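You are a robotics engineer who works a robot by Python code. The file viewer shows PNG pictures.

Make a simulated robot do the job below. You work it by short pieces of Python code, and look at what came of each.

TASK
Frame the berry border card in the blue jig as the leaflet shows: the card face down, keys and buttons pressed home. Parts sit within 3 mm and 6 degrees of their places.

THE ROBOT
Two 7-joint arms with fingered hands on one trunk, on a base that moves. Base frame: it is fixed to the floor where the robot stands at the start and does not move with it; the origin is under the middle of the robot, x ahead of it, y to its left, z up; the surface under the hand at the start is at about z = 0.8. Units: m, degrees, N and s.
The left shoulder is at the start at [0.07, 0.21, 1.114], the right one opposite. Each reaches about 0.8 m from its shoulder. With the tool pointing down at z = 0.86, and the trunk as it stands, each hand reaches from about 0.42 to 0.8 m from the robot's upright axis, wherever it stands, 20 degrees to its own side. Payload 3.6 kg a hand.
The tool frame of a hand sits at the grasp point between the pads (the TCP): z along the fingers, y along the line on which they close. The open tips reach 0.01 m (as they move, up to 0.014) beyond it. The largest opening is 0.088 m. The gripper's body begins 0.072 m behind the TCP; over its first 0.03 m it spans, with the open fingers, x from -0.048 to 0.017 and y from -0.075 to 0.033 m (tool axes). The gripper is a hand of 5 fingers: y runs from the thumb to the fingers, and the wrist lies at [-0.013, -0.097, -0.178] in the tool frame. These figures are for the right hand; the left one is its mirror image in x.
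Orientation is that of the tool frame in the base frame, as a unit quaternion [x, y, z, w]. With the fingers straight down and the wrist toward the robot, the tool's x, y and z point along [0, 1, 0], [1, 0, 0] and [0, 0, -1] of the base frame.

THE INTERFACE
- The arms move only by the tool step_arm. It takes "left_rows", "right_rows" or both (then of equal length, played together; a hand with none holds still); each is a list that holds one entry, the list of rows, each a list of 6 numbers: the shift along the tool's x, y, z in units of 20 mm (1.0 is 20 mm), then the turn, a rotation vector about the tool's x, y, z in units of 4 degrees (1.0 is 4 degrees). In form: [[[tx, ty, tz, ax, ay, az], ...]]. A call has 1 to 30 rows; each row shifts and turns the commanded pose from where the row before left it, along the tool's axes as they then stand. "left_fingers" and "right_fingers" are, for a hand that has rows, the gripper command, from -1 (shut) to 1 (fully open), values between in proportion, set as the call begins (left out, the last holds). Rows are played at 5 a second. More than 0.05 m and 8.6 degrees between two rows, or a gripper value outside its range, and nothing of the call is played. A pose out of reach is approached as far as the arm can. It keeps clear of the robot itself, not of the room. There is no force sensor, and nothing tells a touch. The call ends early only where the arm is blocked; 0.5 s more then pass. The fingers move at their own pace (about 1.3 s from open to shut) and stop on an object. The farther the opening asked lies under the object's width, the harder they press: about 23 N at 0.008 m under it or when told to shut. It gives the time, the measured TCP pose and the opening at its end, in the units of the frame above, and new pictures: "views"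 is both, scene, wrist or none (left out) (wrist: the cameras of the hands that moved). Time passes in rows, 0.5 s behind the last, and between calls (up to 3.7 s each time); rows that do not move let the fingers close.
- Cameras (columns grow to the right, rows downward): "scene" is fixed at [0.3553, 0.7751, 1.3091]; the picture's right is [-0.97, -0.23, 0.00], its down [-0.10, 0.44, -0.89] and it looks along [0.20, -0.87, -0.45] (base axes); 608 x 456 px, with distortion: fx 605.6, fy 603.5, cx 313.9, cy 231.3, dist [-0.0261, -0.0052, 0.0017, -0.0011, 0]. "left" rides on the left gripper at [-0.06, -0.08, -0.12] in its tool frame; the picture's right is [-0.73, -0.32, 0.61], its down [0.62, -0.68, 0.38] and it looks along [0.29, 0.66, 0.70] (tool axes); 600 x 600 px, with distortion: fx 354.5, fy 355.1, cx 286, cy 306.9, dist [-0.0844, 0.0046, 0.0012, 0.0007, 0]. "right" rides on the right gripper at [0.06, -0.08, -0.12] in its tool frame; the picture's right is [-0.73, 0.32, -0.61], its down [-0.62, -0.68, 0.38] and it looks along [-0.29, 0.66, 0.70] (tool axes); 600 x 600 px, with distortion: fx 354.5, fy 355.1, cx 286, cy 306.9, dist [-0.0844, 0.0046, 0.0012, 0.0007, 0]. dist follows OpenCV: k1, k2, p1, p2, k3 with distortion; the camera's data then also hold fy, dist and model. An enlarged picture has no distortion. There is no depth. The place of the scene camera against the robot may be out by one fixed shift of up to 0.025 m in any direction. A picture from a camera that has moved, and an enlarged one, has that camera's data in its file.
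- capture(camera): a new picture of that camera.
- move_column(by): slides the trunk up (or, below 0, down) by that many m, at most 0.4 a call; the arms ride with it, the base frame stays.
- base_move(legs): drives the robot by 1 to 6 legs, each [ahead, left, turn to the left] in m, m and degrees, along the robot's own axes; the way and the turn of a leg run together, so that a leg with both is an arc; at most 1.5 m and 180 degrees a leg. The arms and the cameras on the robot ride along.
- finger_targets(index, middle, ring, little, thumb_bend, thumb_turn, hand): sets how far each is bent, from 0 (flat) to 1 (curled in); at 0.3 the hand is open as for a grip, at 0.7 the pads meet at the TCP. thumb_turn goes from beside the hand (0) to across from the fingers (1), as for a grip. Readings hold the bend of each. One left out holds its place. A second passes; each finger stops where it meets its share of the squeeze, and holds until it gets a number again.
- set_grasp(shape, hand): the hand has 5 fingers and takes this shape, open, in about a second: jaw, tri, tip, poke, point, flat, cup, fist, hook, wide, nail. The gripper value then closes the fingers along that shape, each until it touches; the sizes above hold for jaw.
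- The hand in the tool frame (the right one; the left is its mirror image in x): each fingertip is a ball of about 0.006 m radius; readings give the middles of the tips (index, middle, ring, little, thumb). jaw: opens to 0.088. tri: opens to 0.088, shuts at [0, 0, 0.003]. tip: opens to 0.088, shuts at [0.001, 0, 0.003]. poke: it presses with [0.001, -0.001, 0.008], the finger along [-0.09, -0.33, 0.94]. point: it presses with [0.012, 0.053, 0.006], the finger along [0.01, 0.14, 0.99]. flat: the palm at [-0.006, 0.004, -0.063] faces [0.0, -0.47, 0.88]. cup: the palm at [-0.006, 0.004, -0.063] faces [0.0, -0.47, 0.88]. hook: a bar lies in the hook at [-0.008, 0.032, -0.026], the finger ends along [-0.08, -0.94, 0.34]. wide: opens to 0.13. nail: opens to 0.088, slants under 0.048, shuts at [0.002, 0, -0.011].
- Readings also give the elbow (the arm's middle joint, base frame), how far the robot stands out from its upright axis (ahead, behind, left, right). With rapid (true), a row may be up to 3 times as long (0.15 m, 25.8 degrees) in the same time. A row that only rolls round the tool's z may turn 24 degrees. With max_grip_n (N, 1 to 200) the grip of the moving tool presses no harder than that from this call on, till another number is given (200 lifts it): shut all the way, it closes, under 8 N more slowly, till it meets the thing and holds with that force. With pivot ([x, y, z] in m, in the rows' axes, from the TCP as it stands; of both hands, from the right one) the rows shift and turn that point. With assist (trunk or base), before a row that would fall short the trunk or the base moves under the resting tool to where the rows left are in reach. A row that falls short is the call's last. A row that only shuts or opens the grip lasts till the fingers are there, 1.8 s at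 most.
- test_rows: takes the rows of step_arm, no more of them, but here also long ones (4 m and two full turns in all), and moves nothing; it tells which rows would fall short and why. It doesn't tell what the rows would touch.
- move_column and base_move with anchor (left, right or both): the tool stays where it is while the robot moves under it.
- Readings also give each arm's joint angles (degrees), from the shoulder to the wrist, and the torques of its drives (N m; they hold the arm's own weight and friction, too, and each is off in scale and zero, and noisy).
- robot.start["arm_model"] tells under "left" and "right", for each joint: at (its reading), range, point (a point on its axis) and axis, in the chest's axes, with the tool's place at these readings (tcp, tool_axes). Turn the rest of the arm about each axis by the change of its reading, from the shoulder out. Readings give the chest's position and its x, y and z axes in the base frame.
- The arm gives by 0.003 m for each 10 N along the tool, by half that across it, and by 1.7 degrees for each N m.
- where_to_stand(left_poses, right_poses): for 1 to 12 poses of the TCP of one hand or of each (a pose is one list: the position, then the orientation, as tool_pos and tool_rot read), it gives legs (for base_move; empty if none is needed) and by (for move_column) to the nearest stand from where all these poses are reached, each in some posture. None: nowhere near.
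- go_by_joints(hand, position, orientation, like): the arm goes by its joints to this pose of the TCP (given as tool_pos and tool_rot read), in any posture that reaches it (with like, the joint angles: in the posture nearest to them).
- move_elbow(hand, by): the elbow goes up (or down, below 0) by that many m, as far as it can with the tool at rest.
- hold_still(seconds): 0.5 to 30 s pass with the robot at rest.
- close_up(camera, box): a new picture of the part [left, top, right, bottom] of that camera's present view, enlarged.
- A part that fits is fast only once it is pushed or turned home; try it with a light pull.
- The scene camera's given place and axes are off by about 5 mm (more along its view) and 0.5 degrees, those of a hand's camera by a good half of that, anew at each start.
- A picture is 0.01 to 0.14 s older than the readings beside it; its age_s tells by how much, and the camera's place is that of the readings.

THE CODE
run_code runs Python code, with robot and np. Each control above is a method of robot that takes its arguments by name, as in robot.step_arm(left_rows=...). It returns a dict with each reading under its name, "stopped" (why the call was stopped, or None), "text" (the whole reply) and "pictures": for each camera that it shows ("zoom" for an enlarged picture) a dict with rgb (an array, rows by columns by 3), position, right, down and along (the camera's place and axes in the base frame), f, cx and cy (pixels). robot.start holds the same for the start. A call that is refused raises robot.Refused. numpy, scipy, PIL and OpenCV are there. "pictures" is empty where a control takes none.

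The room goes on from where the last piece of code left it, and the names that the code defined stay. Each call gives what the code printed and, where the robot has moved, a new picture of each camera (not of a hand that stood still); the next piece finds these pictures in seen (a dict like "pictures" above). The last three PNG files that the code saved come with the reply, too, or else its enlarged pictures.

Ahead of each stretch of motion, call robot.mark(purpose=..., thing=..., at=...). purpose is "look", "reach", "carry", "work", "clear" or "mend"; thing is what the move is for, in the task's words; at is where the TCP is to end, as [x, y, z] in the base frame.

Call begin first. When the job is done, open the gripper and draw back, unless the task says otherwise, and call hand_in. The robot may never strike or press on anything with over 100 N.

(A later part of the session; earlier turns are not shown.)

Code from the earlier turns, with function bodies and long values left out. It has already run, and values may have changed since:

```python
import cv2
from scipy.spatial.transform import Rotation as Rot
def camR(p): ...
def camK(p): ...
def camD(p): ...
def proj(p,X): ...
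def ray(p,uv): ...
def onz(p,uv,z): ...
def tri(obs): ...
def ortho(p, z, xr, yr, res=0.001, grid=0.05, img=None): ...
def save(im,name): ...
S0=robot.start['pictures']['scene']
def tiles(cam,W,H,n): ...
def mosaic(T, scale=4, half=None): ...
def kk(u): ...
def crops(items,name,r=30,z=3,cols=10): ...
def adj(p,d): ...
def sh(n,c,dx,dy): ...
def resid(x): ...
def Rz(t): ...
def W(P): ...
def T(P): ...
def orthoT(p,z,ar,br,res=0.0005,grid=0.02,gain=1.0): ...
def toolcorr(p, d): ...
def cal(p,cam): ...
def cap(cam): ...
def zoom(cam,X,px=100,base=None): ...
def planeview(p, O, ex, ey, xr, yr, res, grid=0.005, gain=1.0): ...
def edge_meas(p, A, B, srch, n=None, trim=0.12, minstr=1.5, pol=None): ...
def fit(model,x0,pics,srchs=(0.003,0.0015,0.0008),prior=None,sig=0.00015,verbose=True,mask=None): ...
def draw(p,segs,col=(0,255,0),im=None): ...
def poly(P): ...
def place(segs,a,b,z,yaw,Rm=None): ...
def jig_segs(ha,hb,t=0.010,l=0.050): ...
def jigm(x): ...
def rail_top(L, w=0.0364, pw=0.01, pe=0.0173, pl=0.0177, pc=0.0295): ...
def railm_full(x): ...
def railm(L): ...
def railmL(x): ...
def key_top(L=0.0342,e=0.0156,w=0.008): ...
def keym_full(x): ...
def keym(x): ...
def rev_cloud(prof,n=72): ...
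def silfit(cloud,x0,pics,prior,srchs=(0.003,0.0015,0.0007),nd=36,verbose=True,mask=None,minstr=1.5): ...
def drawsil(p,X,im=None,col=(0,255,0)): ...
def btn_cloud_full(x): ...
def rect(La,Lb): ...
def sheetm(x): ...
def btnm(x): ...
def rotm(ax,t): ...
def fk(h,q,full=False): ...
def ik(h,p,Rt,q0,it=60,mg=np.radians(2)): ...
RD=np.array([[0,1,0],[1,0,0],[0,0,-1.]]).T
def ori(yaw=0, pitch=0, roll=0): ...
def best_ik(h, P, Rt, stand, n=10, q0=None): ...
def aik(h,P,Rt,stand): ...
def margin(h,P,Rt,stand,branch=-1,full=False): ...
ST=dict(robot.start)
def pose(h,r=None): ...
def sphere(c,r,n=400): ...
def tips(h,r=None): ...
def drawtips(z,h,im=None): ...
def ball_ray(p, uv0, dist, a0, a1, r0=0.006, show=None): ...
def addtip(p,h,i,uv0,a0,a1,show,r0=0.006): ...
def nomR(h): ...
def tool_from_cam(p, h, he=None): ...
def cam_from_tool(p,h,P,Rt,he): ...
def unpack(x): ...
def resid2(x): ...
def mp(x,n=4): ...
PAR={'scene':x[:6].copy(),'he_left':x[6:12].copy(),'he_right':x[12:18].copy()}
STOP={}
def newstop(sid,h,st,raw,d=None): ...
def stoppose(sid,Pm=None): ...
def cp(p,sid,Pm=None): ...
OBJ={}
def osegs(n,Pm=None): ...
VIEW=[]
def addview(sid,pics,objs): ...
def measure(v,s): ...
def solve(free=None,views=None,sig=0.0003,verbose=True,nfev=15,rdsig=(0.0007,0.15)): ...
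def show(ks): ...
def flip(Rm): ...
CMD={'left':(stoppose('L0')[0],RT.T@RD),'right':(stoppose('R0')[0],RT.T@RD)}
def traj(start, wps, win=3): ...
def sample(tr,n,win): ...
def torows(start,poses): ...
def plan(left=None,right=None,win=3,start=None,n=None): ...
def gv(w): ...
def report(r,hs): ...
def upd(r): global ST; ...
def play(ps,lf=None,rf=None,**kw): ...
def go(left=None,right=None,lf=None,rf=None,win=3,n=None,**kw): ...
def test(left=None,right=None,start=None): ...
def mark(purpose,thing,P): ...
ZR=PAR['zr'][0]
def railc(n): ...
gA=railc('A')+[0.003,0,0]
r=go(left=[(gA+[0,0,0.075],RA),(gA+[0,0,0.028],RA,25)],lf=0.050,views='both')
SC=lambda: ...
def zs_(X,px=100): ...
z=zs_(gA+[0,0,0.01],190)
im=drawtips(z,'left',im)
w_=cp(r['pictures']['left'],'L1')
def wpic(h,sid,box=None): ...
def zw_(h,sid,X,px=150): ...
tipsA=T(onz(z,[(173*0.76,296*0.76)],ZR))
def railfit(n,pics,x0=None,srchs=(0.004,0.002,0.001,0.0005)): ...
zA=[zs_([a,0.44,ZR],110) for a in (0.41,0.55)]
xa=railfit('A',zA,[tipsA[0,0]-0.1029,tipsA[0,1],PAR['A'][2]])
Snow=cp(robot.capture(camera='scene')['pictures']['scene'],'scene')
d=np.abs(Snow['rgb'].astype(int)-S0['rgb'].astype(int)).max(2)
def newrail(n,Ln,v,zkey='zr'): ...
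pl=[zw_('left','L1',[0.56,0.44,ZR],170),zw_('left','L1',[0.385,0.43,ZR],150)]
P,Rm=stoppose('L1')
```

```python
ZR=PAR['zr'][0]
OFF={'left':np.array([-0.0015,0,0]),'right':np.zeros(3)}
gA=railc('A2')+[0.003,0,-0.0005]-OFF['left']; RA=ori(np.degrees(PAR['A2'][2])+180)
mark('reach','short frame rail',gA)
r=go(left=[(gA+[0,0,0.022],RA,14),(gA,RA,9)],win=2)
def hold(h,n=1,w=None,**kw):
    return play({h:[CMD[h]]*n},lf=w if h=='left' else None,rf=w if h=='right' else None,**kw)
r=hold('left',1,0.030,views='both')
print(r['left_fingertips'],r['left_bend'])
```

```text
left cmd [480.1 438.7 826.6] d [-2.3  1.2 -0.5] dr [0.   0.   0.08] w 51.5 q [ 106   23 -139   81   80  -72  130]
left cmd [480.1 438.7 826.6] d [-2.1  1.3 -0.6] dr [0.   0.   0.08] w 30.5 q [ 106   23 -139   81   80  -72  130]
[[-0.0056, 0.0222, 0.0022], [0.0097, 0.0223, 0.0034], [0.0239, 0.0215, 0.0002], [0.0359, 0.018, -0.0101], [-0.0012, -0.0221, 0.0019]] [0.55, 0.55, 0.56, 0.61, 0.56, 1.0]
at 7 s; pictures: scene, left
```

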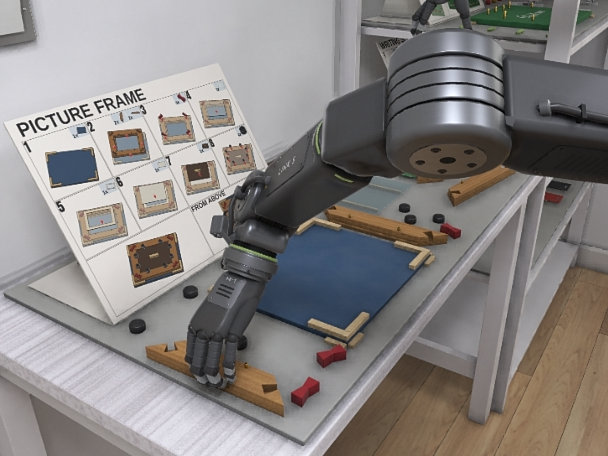

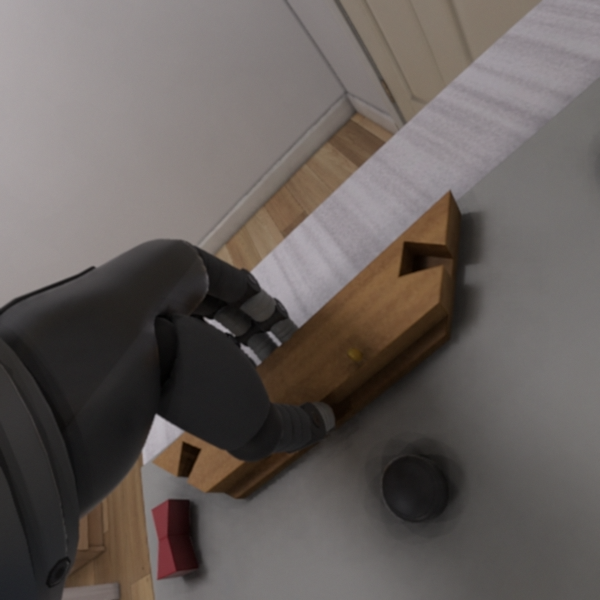

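```python
def rail3(L):
    h=L/2; w=PAR['rp'][0]; s=rail_top(L,*PAR['rp']); return s
def pose6(x): return np.array(x[:3]),Rot.from_rotvec([0,0,x[3]]).as_matrix()@Rot.from_rotvec([x[4],x[5],0]).as_matrix()
def fit6(segs,P,Rm,pics,srchs=(0.003,0.0015,0.0008,0.0004),prior=(0.01,0.01,0.01,0.2,0.2,0.2),verbose=False):
    m=lambda x: place(segs,*(P+x[:3]),0,Rm=Rot.from_rotvec(x[3:]).as_matrix()@Rm)
    x=fit(m,np.zeros(6),pics,srchs=srchs,prior=prior,verbose=verbose)
    return P+x[:3],Rot.from_rotvec(x[3:]).as_matrix()@Rm
def ypr(Rm): return np.round(Rot.from_matrix(Rm).as_euler('ZYX',degrees=True),2)
def locate(sid,pics,objs,srchs=(0.002,0.001,0.0005),verbose=True):
    v=dict(sid=sid,pics=[p.get('raw',p) for p in pics],objs=list(objs),ms=None)
    for s in srchs:
        measure(v,s); SD=solve(free=[sid],views=[v],verbose=False,nfev=4,sig=max(0.0002,s/4))
    h=STOP[sid]['h']; P,Rm=stoppose(sid)
    if verbose: print(sid,'true-cmd',np.round((P-CMD[h][0])*1000,2),np.round(np.degrees(Rot.from_matrix(Rm@CMD[h][1].T).as_rotvec()),2),'true-read',np.round(PAR[sid][:3]*1000,2),'sd',np.round(SD[sid]*1000,2),'n',sum(len(m[2]) for m in v['ms']))
    return v
newstop('L2','left',ST,r['pictures']['left'])
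pl=[zw_('left','L2',[0.555,0.44,ZR],200),zw_('left','L2',[0.385,0.43,ZR],150)]
v=locate('L2',pl,['k1'])
pl=[cp(p,'L2') for p in pl]
zA=[zs_([a,0.44,ZR],110) for a in (0.41,0.55)]
P,Rm=fit6(rail3(PAR['Ls'][0]),np.r_[PAR['A2'][:2],ZR],Rz(PAR['A2'][2]),pl+zA,srchs=(0.005,0.003,0.0015,0.0007,0.0004),verbose=True)
print(P,ypr(Rm)); sg=place(rail3(PAR['Ls'][0]),*P,0,Rm=Rm)
Pt,Rt=stoppose('L2'); HELD={'left':(Rt.T@(P-Pt),Rt.T@Rm)}; print(HELD)
zz=zs_(gA,100)
save(np.hstack([draw(pl[0],sg)[:450],draw(zA[0],sg)[:450],drawtips(zz,'left',draw(zz,sg))[:450]]),'a.png')
```

```text
L2 true-cmd [-3.5   0.09 -0.37] [-0.07  0.02  0.12] true-read [-1.4  -1.21  0.25] sd [0.38 0.24 0.32 1.8  1.75 1.72] n 18
fit [-0.76  0.2   0.1  -3.46 -0.34 57.1 ] n [22, 24, 36, 30] med 0.06 mm inl 0.88
[0.475  0.4569 0.8272] [-87.3   -0.2    0.02]
{'left': (array([ 0.0017,  0.0181, -0.001 ]), array([[-0.055 , -0.9985,  0.0008],
       [-0.9985,  0.055 ,  0.0022],
       [-0.0022, -0.0006, -1.    ]]))}
at 7 s; pictures: a.png
```

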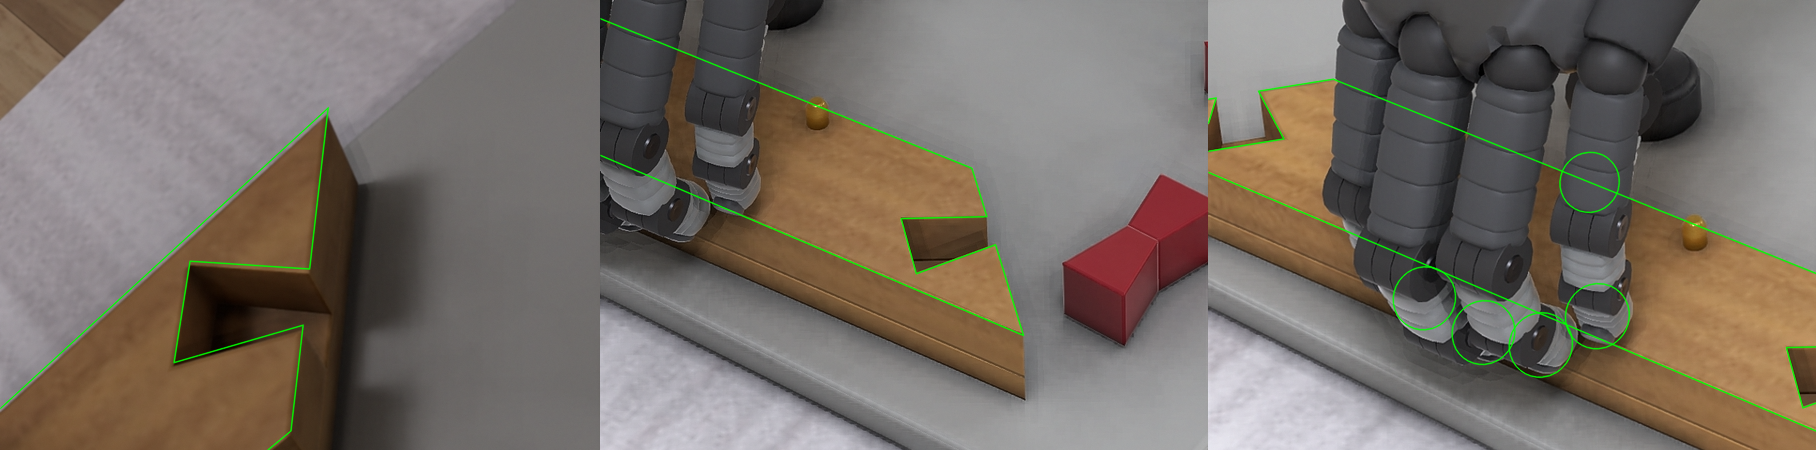

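```python
J=PAR['jig']
def jigP(a,b,z): J=PAR['jig']; return np.r_[J[:2],0]+Rz(J[3])@np.array([a,b,z])
zj=zs_(jigP(-0.08,0.135,J[2]),100)
def blk(x): 
    J=PAR['jig']; return [(jigP(-J[4]-J[6]+0.002,J[5]+J[6],x[0]),jigP(-J[4]+0.048,J[5]+J[6],x[0]))]
zp=fit(blk,[J[2]-0.0075],[zj],srchs=(0.001,0.0005)); print('plate',zp,J[2]-zp)
ZP=zp[0]
def railgoal(side,z,out=0.0):
    J=PAR['jig']; ha=PAR['Ls'][0]/2+out; hb=PAR['Ll'][0]/2+out
    o,yw={'right':((0,-hb),90),'left':((0,hb),-90),'far':((ha,0),180),'near':((-ha,0),0)}[side]
    return jigP(*o,z),Rz(J[3]+np.radians(yw))
def toolfor(h,P,Rm):
    t,Rr=HELD[h]; Rt=Rm@Rr.T; return P-Rt@t,Rt
Pg,Rg=toolfor('left',*railgoal('right',J[2]+0.0178+0.006,0.0003)); print(Pg,ypr(Rg@RD.T))
P0_=CMD['left'][0]
path=[(P0_+[0,0,0.04],None,20),((0.50,0.26,0.895),ori(0),40,8),(Pg+[0,0,0.025],Rg,40,8),(Pg,Rg,12)]
rr=test(left=path)
if 'every row' in rr['text']:
    mark('carry','short frame rail',Pg)
    r=go(left=path,views='both')
```

```text
fit [817.82] n [14] med 0.04 mm inl 1.00
plate [0.8178] [0.0069]
[0.4907 0.0628 0.8474] [-92.94  -0.12   0.04]
every row is in reach
left fingertips at the last pose, as now bent (base frame): [[0.47, -0.119, 0.844], [0.484, -0.125, 0.844], [0.497, -0.13, 0.847], [0.509, -0.131, 0.857], [0.49, -0.08, 0.845]]
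left cmd [490.7  62.8 847.4] d [-2.4  1.2 -0. ] dr [-0.1   0.   -0.01] w 31.5 q [ 85   9 -98  72 120 -57 -61]
at 14 s; pictures: scene, left, 136_zoom.png
```

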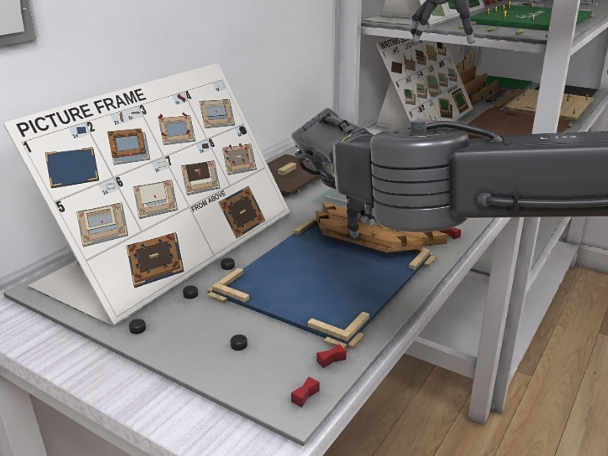

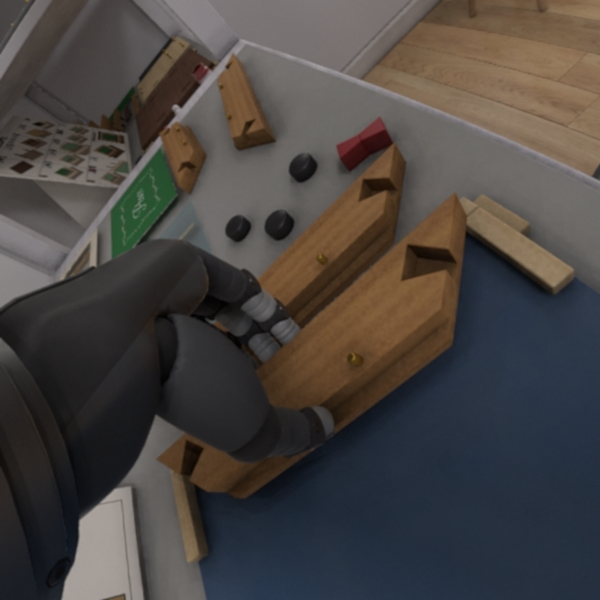

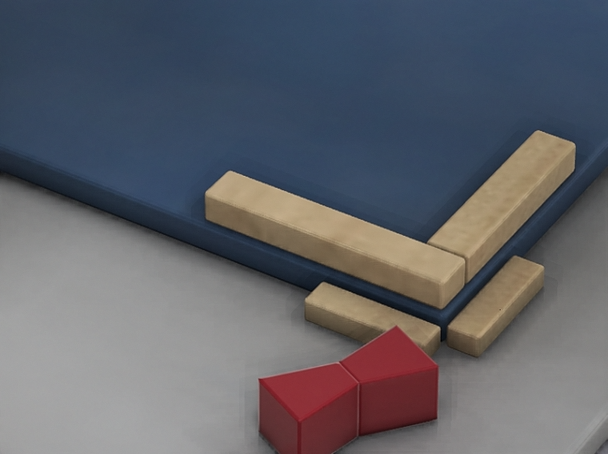

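```python
CMD['left']=(CMD['left'][0]+np.array([-0.0023,0.0009,-0.0003]),CMD['left'][1])
newstop('L3','left',ST,r['pictures']['left'])
pl=[wpic('left','L3',b) for b in ([380,140,600,360],[130,400,300,570],[160,40,420,300])]
v=locate('L3',pl,['jig','B','C','D','k3'],srchs=(0.003,0.0015,0.0007)); VIEW.append(v)
SD=solve(nfev=4); measure(v,0.0005); SD=solve(nfev=4)
show(['scene','he_left','L0','L1','L3','Ls','Ll','zr','jig'])
def heldpose(h,sid): Pt,Rt=stoppose(sid); t,Rr=HELD[h]; return Pt+Rt@t,Rt@Rr
def rail3(L,bottom=False):
    s=rail_top(L,*PAR['rp']); h=L/2; w=PAR['rp'][0]
    if bottom: s=s+[(np.array([0,sg*h,0]),np.array([0,sg*h,-0.0178])) for sg in (1,-1)]
    return s
pl=[cp(p,'L3') for p in pl]; zA=[zs_([a,0.06,0.84],100) for a in (0.41,0.57)]
P,Rm=fit6(rail3(PAR['Ls'][0],True),*heldpose('left','L3'),pl[:2]+zA,verbose=True)
def relgoal(P,Rm,G): print('off',np.round((P-G[0])*1000,2),'ypr',ypr(Rm@G[1].T))
ZP=PAR['jig'][2]-0.0069
relgoal(P,Rm,railgoal('right',ZP+0.0178))
sg=place(rail3(PAR['Ls'][0],True),*P,0,Rm=Rm)
save(np.vstack([np.hstack([draw(p,osegs('jig'),(255,0,0),draw(p,sg))[:,:600] for p in pl[:2]]),np.hstack([draw(p,osegs('jig'),(255,0,0),draw(p,sg))[:,:600] for p in zA])]),'a.png')
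```

```text
L3 true-cmd [-0.2  -0.1   0.36] [-0.07  0.09  0.09] true-read [-0.14 -0.37  0.1 ] sd [0.05 0.09 0.06 0.14 0.46 0.15] n 291
it 3 {'e0': (2035, 0.064), 'e': (2035, 0.205), 'p': (160, 0.19), 'g': (13, 0.184), 't': (22, 0.428), 'r': (18, 0.417), 's': (48, 0.354)}
it 3 {'e0': (2027, 0.064), 'e': (2027, 0.203), 'p': (160, 0.194), 'g': (13, 0.187), 't': (22, 0.424), 'r': (18, 0.423), 's': (48, 0.355)}
scene [-6.29  8.03 -5.08 10.04  0.14  7.81] +- [1.03 0.87 0.51 0.2  0.26 1.22]
he_left [-0.02 -1.17 -3.5   2.2   1.96  6.45] +- [0.3  0.32 0.28 1.43 1.33 1.35]
L0 [-0.23  0.38 -1.08 -0.31 -0.38  1.13] +- [0.34 0.34 0.31 1.28 1.26 1.14]
L1 [-0.02 -0.23  0.14 -0.68  2.97 -1.24] +- [0.41 0.39 0.33 1.73 1.56 1.35]
L3 [ 0.14 -0.5   0.14  1.17  0.94  1.34] +- [0.36 0.35 0.32 1.29 1.28 1.15]
Ls [205.91] +- [0.25]
Ll [249.89] +- [0.29]
zr [827.07] +- [0.41]
jig [491.17 169.85 824.64   4.02 103.45 125.5   10.29] +- [0.29 0.27 0.4  1.21 0.12 0.14 0.04]
fit [  0.32   0.62  -1.55   1.71  19.28 -30.18] n [29, 24, 40, 41] med 0.10 mm inl 0.85
off [-2.07  0.99 11.48] ypr [-1.68  1.16  0.05]
at 14 s; pictures: a.png
```

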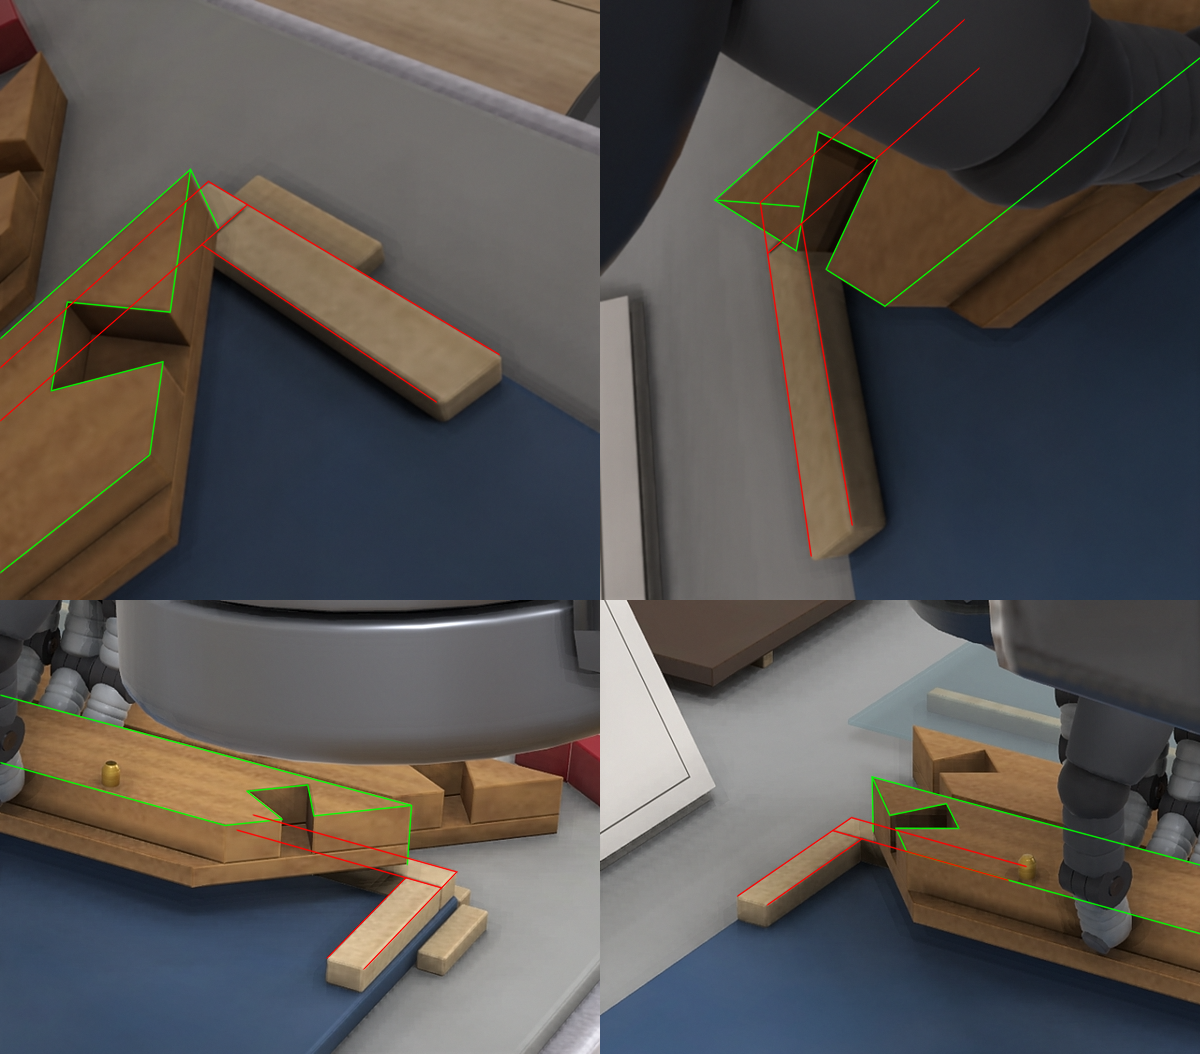

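```python
def corrected(h,P,Rm,G):
    # command pose that brings the held thing from (P,Rm) to G
    Pc,Rc=CMD[h]; dR=G[1]@Rm.T; return G[0]+dR@(Pc-P),dR@Rc
Pt,Rt=stoppose('L3'); HELD['left']=(Rt.T@(P-Pt),Rt.T@Rm)
Pg,Rg=corrected('left',P,Rm,railgoal('right',ZP+0.0178,0.0001))
mark('carry','short frame rail',Pg)
r=go(left=[(Pg+[0,0,0.0105],Rg,2,1.5),(Pg+[0,0,0.0100],Rg,0.5),(Pg-[0,0,0.0002],Rg,4)],win=1,views='wrist')
newstop('L4','left',ST,r['pictures']['left'])
pl=[wpic('left','L4',b) for b in ([380,140,600,360],[130,400,300,570],[160,40,420,300])]
v=locate('L4',pl,['jig','B','C','D','k3'],srchs=(0.002,0.001,0.0005))
pl=[cp(p,'L4') for p in pl]; zA=[zs_([a,0.06,0.83],100) for a in (0.41,0.57)]
P,Rm=fit6(rail3(PAR['Ls'][0]),*heldpose('left','L4'),pl[:2]+zA,verbose=True)
relgoal(P,Rm,railgoal('right',ZP+0.0178)); sg=place(rail3(PAR['Ls'][0]),*P,0,Rm=Rm)
save(np.hstack([draw(p,sg)[:450,:600] for p in pl[:1]+zA]),'a.png')
```

```text
left cmd [489.9  62.6 835.4] d [0.7 0.3 0.2] dr [ 0.11  0.15 -0.04] w 31.5 q [  85    9 -100   73  119  -54  -60]
L4 true-cmd [ 0.69 -0.1   0.57] [ 0.15  0.05 -0.  ] true-read [ 0.02 -0.39  0.38] sd [0.05 0.08 0.05 0.14 0.43 0.16] n 291
fit [-0.11 -0.18 -0.    7.59 -2.41  3.7 ] n [25, 24, 36, 38] med 0.05 mm inl 0.85
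off [ 0.48 -0.15 -0.08] ypr [ 0.14 -0.14  0.62]
at 15 s; pictures: scene, left, a.png
```

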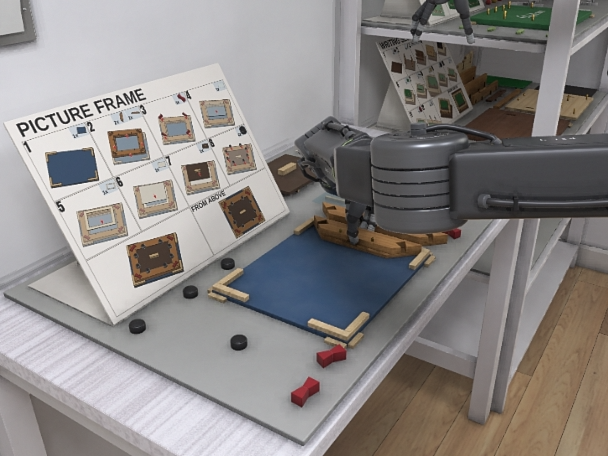

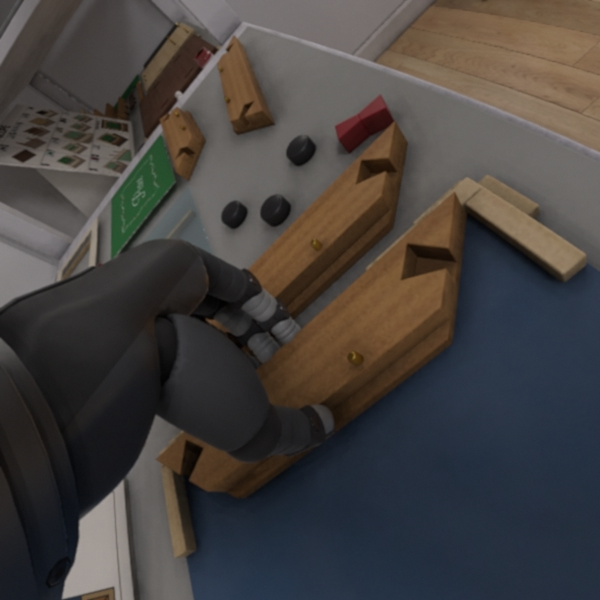

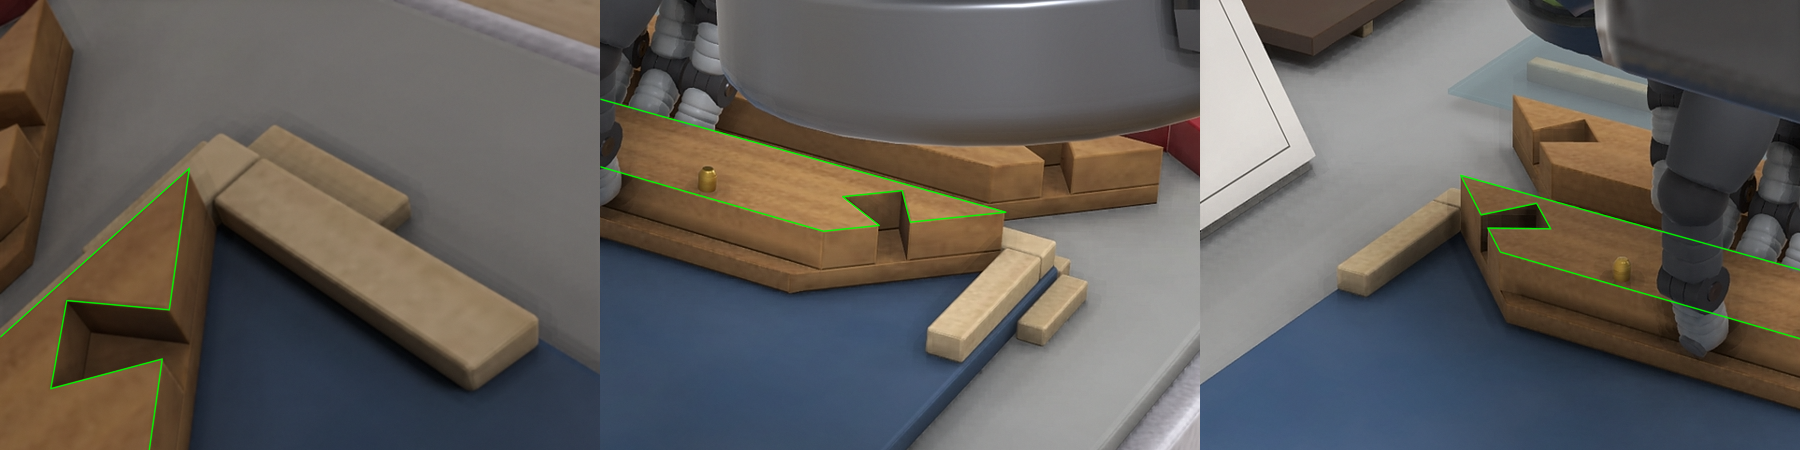

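```python
mark('clear','short frame rail',CMD['left'][0]+[0,0,0.025])
hold('left',1,0.047)
gB=railc('B')+[-0.005,0,-0.002]; RB=ori(np.degrees(PAR['B'][2])-180)
mark('reach','long frame rail',gB)
P0_=CMD['left'][0]
r=go(left=[(P0_+[0,0,0.024],None,14),(gB+[0,0.012,0.036],RB,25),(gB+[0,0,0.024],RB,12)],win=2,views='both')
newstop('L5','left',ST,r['pictures']['left'])
pl=[wpic('left','L5',b) for b in ([340,120,600,380],[130,380,330,580],[160,40,420,300])]
zA=[zs_([a,0.04,0.83],100) for a in (0.41,0.57)]
v=locate('L5',pl,['jig','B','C','D','k3'],srchs=(0.002,0.001,0.0005)); pl=[cp(p,'L5') for p in pl]
def railcheck(Ln,G,pics,verbose=False):
    P,Rm=fit6(rail3(PAR[Ln][0]),*G,pics,srchs=(0.0015,0.0008,0.0004),verbose=verbose); relgoal(P,Rm,G); return P,Rm
PA=railcheck('Ls',railgoal('right',ZP+0.0178),zA,True)
save(np.hstack([draw(p,osegs('B')+place(rail3(PAR['Ls'][0]),*PA[0],0,Rm=PA[1]))[:450,:600] for p in pl[:1]+zA]),'a.png')
```

```text
left cmd [489.9  62.6 835.4] d [0.5 0.1 0.6] dr [ 0.11  0.15 -0.04] w 46.0 q [  85    9 -100   73  119  -54  -60]
left cmd [492.5 -10.  849.1] d [ 0.1 -0.4  1.1] dr [0.19 0.26 0.  ] w 46.0 q [  85   -2 -100   67  118  -53  -52]
L5 true-cmd [ 0.91 -0.6   1.17] [0.06 0.18 0.1 ] true-read [ 0.84 -0.22  0.04] sd [0.06 0.03 0.06 0.17 0.44 0.2 ] n 247
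fit [-0.52  1.27  0.41  0.48  2.41 -1.9 ] n [35, 42] med 0.04 mm inl 0.87
off [-0.52  1.27  0.41] ypr [-0.11  0.14  0.03]
at 18 s; pictures: scene, left, a.png
```

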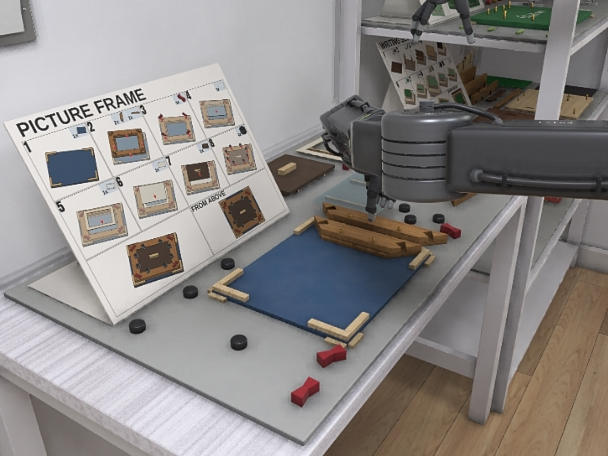

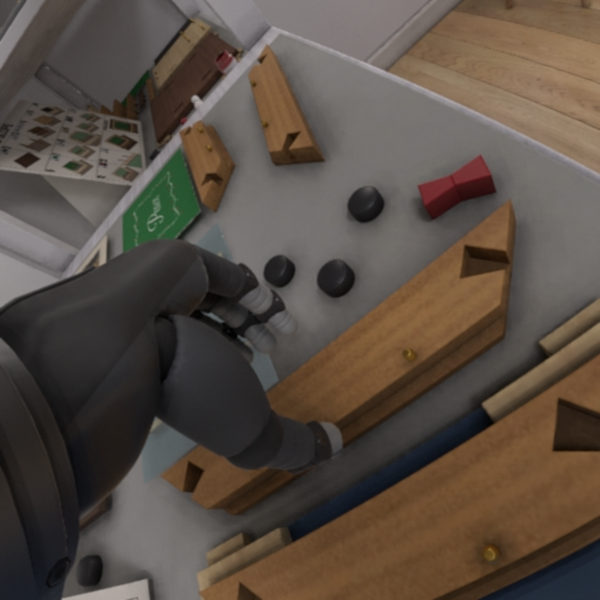

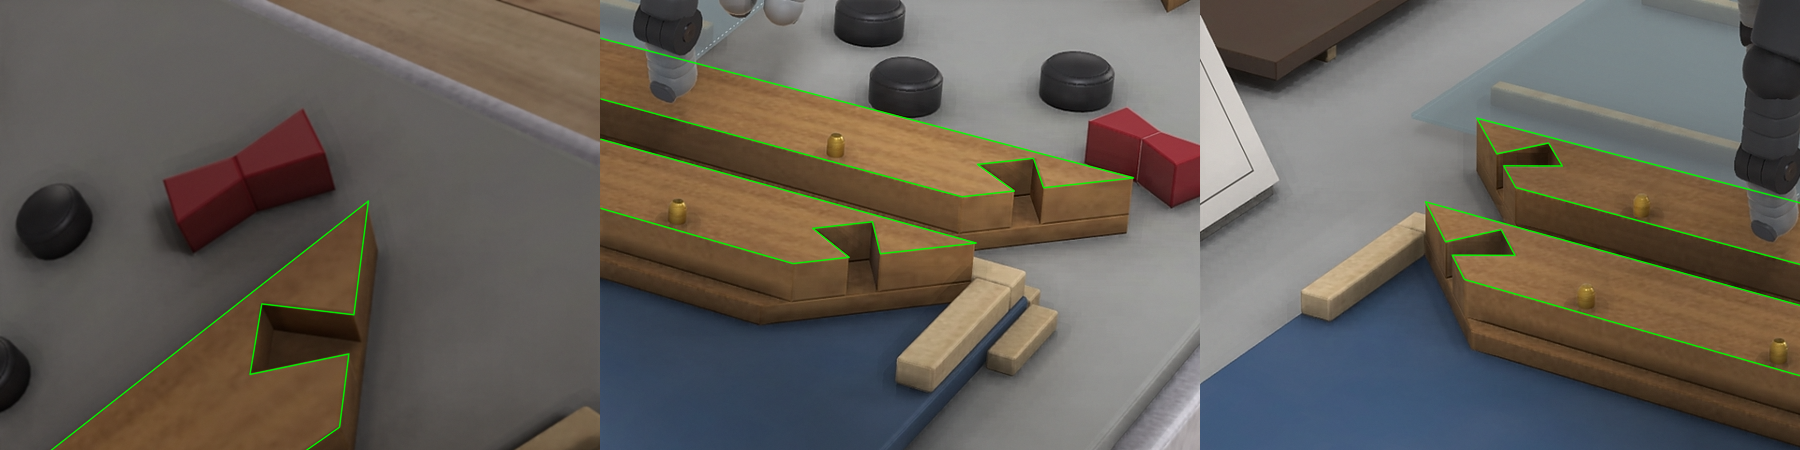

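```python
pA=[wpic('left','L5',b) for b in ([400,330,600,530],[170,480,370,600])]
PA=railcheck('Ls',railgoal('right',ZP+0.0178),zA+pA,True)
def resync(h,sid):
    P,Rm=stoppose(sid); CMD[h]=(P.copy(),Rm.copy())
resync('left','L5')
gB=railc('B')+[-0.005,0,-0.002]; RB=ori(np.degrees(PAR['B'][2])-180)
r=go(left=[(gB+[0,0,0.014],RB,9),(gB,RB,7)],win=2)
r=hold('left',1,0.028,views='wrist')
print(r['left_fingertips'],r['left_bend'])
newstop('L6','left',ST,r['pictures']['left'])
pl=[wpic('left','L6',b) for b in ([340,90,600,350],[110,380,310,580],[160,10,420,270])]
v=locate('L6',pl,['jig','C','D','k3'],srchs=(0.002,0.001,0.0005)); pl=[cp(p,'L6') for p in pl]
zA=[zs_([a,0.0,0.83],100) for a in (0.41,0.57)]
def measure_held(h,sid,segs,P,Rm,pics,srchs=(0.005,0.003,0.0015,0.0007,0.0004)):
    P,Rm=fit6(segs,P,Rm,pics,srchs=srchs,verbose=True); Pt,Rt=stoppose(sid); HELD[h]=(Rt.T@(P-Pt),Rt.T@Rm)
    print('held',np.round(P*1000,2),ypr(Rm),'in tool',np.round(HELD[h][0]*1000,2)); return P,Rm
P,Rm=measure_held('left','L6',rail3(PAR['Ll'][0]),np.r_[PAR['B'][:2],ZR],Rz(PAR['B'][2]),pl[:2]+zA)
sg=place(rail3(PAR['Ll'][0]),*P,0,Rm=Rm)
save(np.hstack([draw(p,sg)[:450,:600] for p in pl[:1]+zA]),'a.png')
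```

```text
fit [ 0.36 -0.41 -0.57 -0.45  0.58  1.46] n [35, 42, 17, 24] med 0.04 mm inl 0.92
off [ 0.36 -0.41 -0.57] ypr [ 0.08  0.03 -0.03]
left cmd [492.5 -10.  825.1] d [-0.3  0.8 -1.7] dr [0.09 0.13 0.  ] w 46.0 q [ 80  -2 -97  66 113 -54 -53]
left cmd [492.5 -10.  825.1] d [-0.3  0.6 -1.5] dr [0.07 0.25 0.13] w 29.3 q [ 80  -2 -97  66 113 -54 -53]
[[-0.0057, 0.0214, 0.003], [0.0088, 0.0214, 0.0027], [0.023, 0.0211, 0.0007], [0.0353, 0.0156, -0.0103], [0.0004, -0.0228, 0.0025]] [0.57, 0.57, 0.57, 0.62, 0.55, 1.0]
L6 true-cmd [ 0.03  0.36 -0.89] [0.1  0.16 0.02] true-read [ 0.29 -0.21  0.59] sd [0.09 0.06 0.11 0.28 0.49 0.3 ] n 195
fit [ 0.5   1.78 -0.01 -2.01 -0.12 21.42] n [28, 27, 34, 35] med 0.03 mm inl 0.96
held [498.14 -26.25 827.11] [91.54  0.12 -0.  ] in tool [ 5.46 16.64 -2.97]
at 21 s; pictures: scene, left, a.png
```

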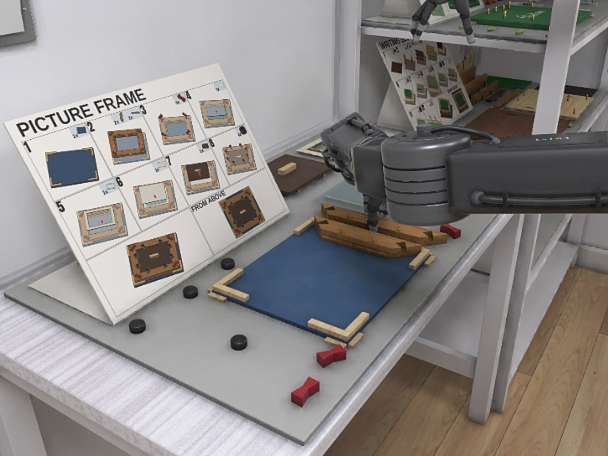

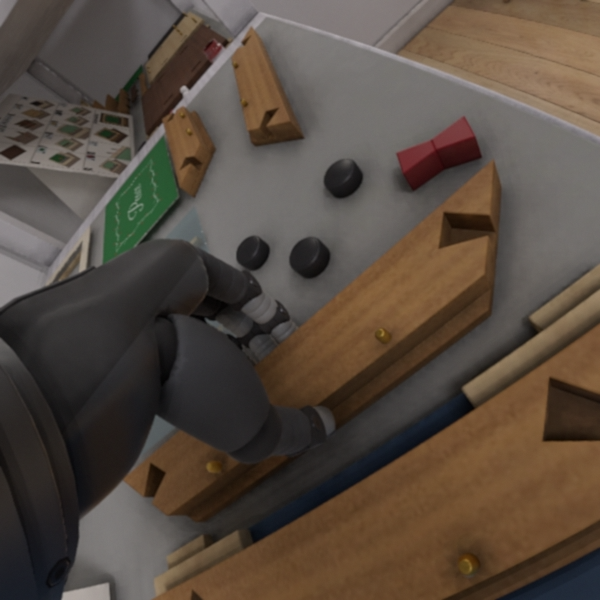

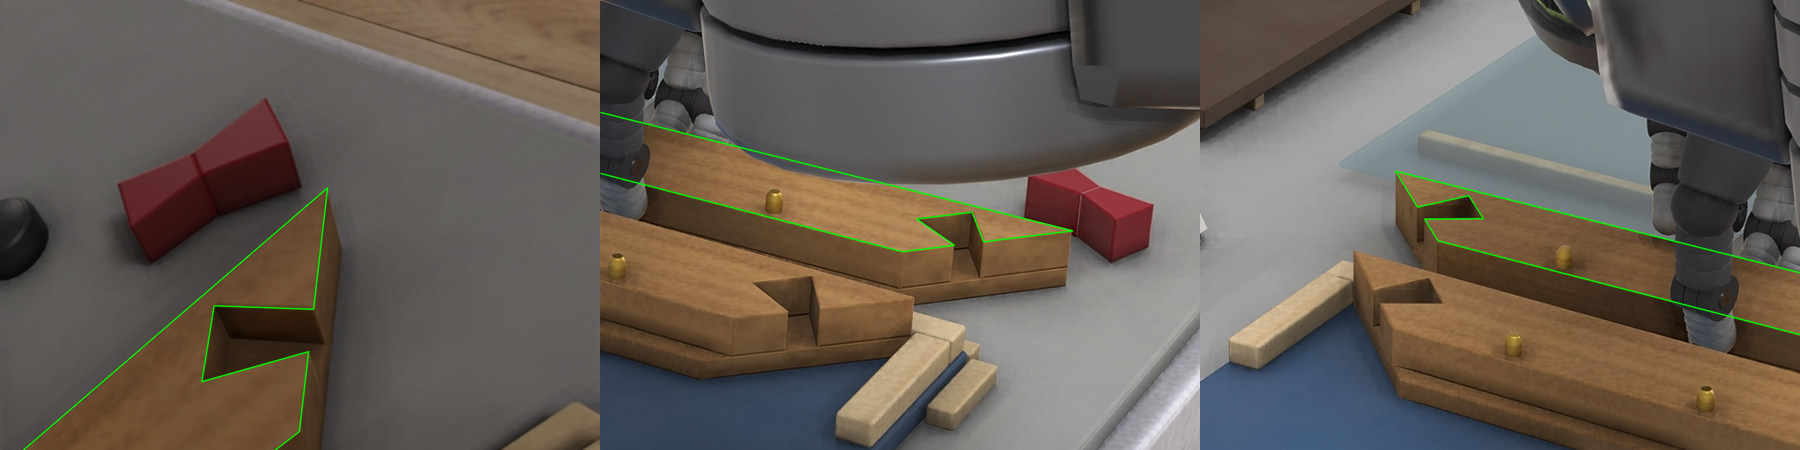

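```python
ZF=0.8350
PAR['zf']=np.array([ZF]); newrail('FR','Ls',[PA[0][0],PA[0][1],np.radians(ypr(PA[1])[0])],'zf')
Pg,Rg=toolfor('left',*railgoal('far',ZF,0.0004)); print(Pg,ypr(Rg@RD.T))
P0_=CMD['left'][0]; H1=Pg+[0.001,0.005,0.0125]
path=[(P0_+[0,0,0.05],None,20),((0.51,0.12,0.88),ori(-30),35,7),(H1+[0,0,0.025],Rg,35,7),(H1,Rg,10)]
rr=test(left=path)
if 'every row' in rr['text']:
    mark('carry','long frame rail',Pg)
    r=go(left=path,views='wrist')
    newstop('L7','left',ST,r['pictures']['left'])
```

```text
[0.5778 0.1651 0.8321] [-0.98  0.21 -0.16]
every row is in reach
left fingertips at the last pose, as now bent (base frame): [[0.62, -0.042, 0.842], [0.625, -0.029, 0.841], [0.63, -0.015, 0.844], [0.629, -0.002, 0.854], [0.581, -0.022, 0.843]]
left cmd [578.8 170.1 844.6] d [-0.  -0.3 -1.7] dr [ 0.13 -0.05 -0.18] w 29.5 q [  97   12 -118   81   65  -44   67]
at 26 s; pictures: scene, left
```

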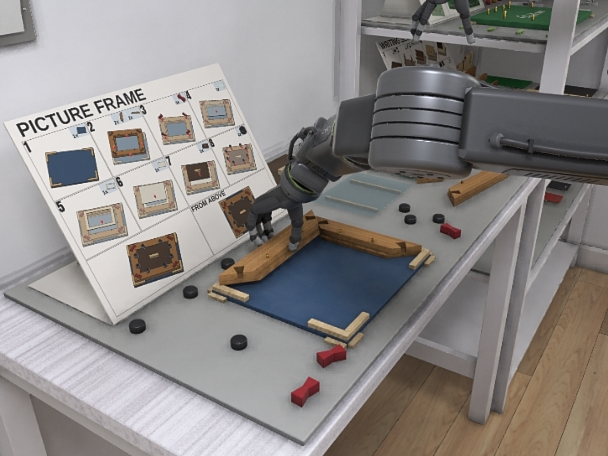

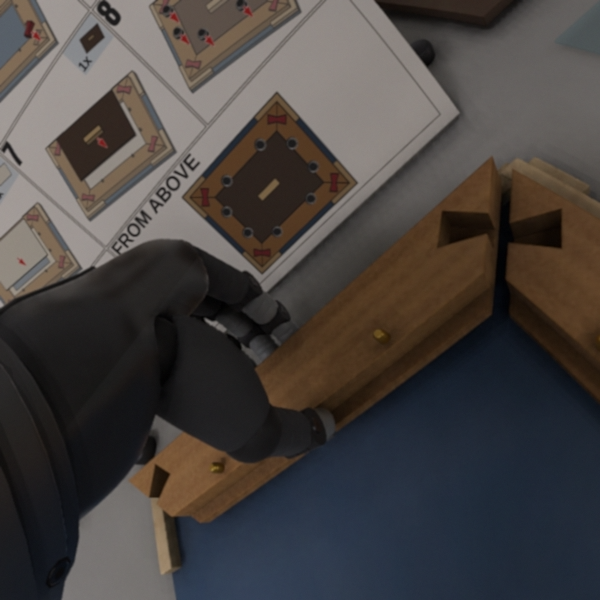

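```python
pl=[wpic('left','L7',b) for b in ([400,120,600,340],[110,420,270,580],[370,0,600,230])]
zA=[zs_([0.575,b,0.835],100) for b in (0.07,0.265)]
zN=zs_([0.41,0.07,0.83],100)
addview('scene',[zA[0],zN],['FR']); measure(VIEW[-1],0.0005)
v=locate('L7',pl,['jig','FR','glass','back'],srchs=(0.002,0.001,0.0005)); VIEW.append(v)
SD=solve(nfev=4); show(['he_left','L7','zf','FR','jig']); pl=[cp(p,'L7') for p in pl]; zA=[cp(p,'scene') for p in zA]
P,Rm=measure_held('left','L7',rail3(PAR['Ll'][0]),*heldpose('left','L7'),pl[:2]+zA,srchs=(0.003,0.0015,0.0007,0.0004))
ZF=PAR['zf'][0]; relgoal(P,Rm,railgoal('far',ZF)); relgoal(np.r_[PAR['FR'][:2],ZF],Rz(PAR['FR'][2]),railgoal('right',ZF))
sg=place(rail3(PAR['Ll'][0]),*P,0,Rm=Rm)
save(np.hstack([draw(p,osegs('jig')+osegs('FR'),(255,0,0),draw(p,sg))[:450,:600] for p in pl[:1]+zA]),'a.png')
```

```text
L7 true-cmd [-0.15  0.52 -0.78] [ 0.04  0.07 -0.02] true-read [-0.12  0.82  0.93] sd [0.07 0.06 0.05 0.56 0.82 0.48] n 145
it 3 {'e0': (2246, 0.064), 'e': (2246, 0.205), 'p': (160, 0.188), 'g': (13, 0.181), 't': (22, 0.419), 'r': (18, 0.426), 's': (60, 0.343)}
he_left [-0.04 -1.25 -3.55  1.86  1.93  6.07] +- [0.28 0.28 0.27 1.26 1.22 1.23]
L7 [-0.09  0.63  0.66 -0.72  1.06  2.43] +- [0.28 0.28 0.27 1.22 1.33 1.1 ]
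zf [834.64] +- [0.39]
FR [ 492.09   44.32 1574.71] +- [0.34 0.33 1.8 ]
jig [491.18 169.79 824.42   3.95 103.5  125.54  10.28] +- [0.26 0.25 0.37 1.2  0.11 0.13 0.04]
fit [ -0.11   0.36  -0.91 -25.38   4.7    1.  ] n [25, 27, 40, 37] med 0.10 mm inl 0.95
held [595.31 175.93 845.55] [-179.76   -0.28    1.36] in tool [ 5.82 16.52 -2.05]
off [ 1.13  5.74 10.91] ypr [ 0.01  0.28 -1.36]
off [ 0.41 -0.48  0.  ] ypr [-0.  0.  0.]
at 26 s; pictures: a.png
```

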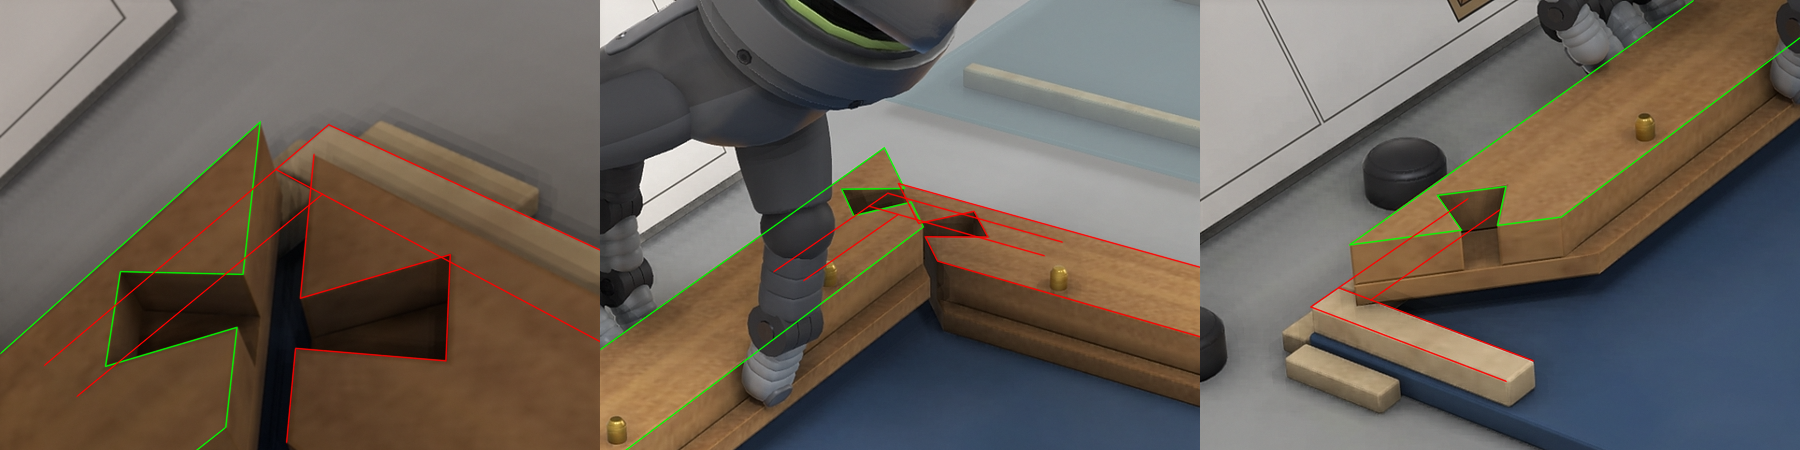

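```python
Pg,Rg=corrected('left',P,Rm,railgoal('far',ZF,0.0002))
mark('carry','long frame rail',Pg)
r=go(left=[(Pg+[0,0,0.0105],Rg,3,1.0),(Pg+[0,0,0.0100],Rg,0.5),(Pg-[0,0,0.0004],Rg,3.6)],win=1,views='wrist')
newstop('L8','left',ST,r['pictures']['left'])
pl=[wpic('left','L8',b) for b in ([400,100,600,340],[110,420,270,580],[370,0,600,230])]
zA=[zs_([0.575,b,0.835],100) for b in (0.07,0.265)]
v=locate('L8',pl,['jig','FR','glass','back'],srchs=(0.002,0.001,0.0005)); pl=[cp(p,'L8') for p in pl]
P,Rm=measure_held('left','L8',rail3(PAR['Ll'][0]),*heldpose('left','L8'),pl[:2]+zA,srchs=(0.003,0.0015,0.0007,0.0004))
relgoal(P,Rm,railgoal('far',ZF))
sg=place(rail3(PAR['Ll'][0]),*P,0,Rm=Rm)
save(np.hstack([draw(p,osegs('FR'),(255,0,0),draw(p,sg))[:450,:600] for p in pl[:1]+zA]),'a.png')
```

```text
left cmd [577.9 164.4 833.1] d [ 0.6 -0.1  1. ] dr [ 0.22 -0.12 -0.01] w 30.3 q [  94   11 -116   80   60  -46   68]
L8 true-cmd [ 0.18 -0.22  2.02] [ 0.12 -0.09 -0.09] true-read [-0.41 -0.12  1.  ] sd [0.06 0.06 0.05 0.54 0.95 0.58] n 156
fit [ -0.62   0.27   1.23 -32.86 -16.35   6.33] n [25, 27, 37, 37] med 0.06 mm inl 0.90
held [594.05 169.88 838.55] [-179.44    1.02    1.87] in tool [ 6.11 15.91 -3.28]
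off [-0.13 -0.32  3.92] ypr [ 0.33 -1.03 -1.86]
at 28 s; pictures: scene, left, a.png
```

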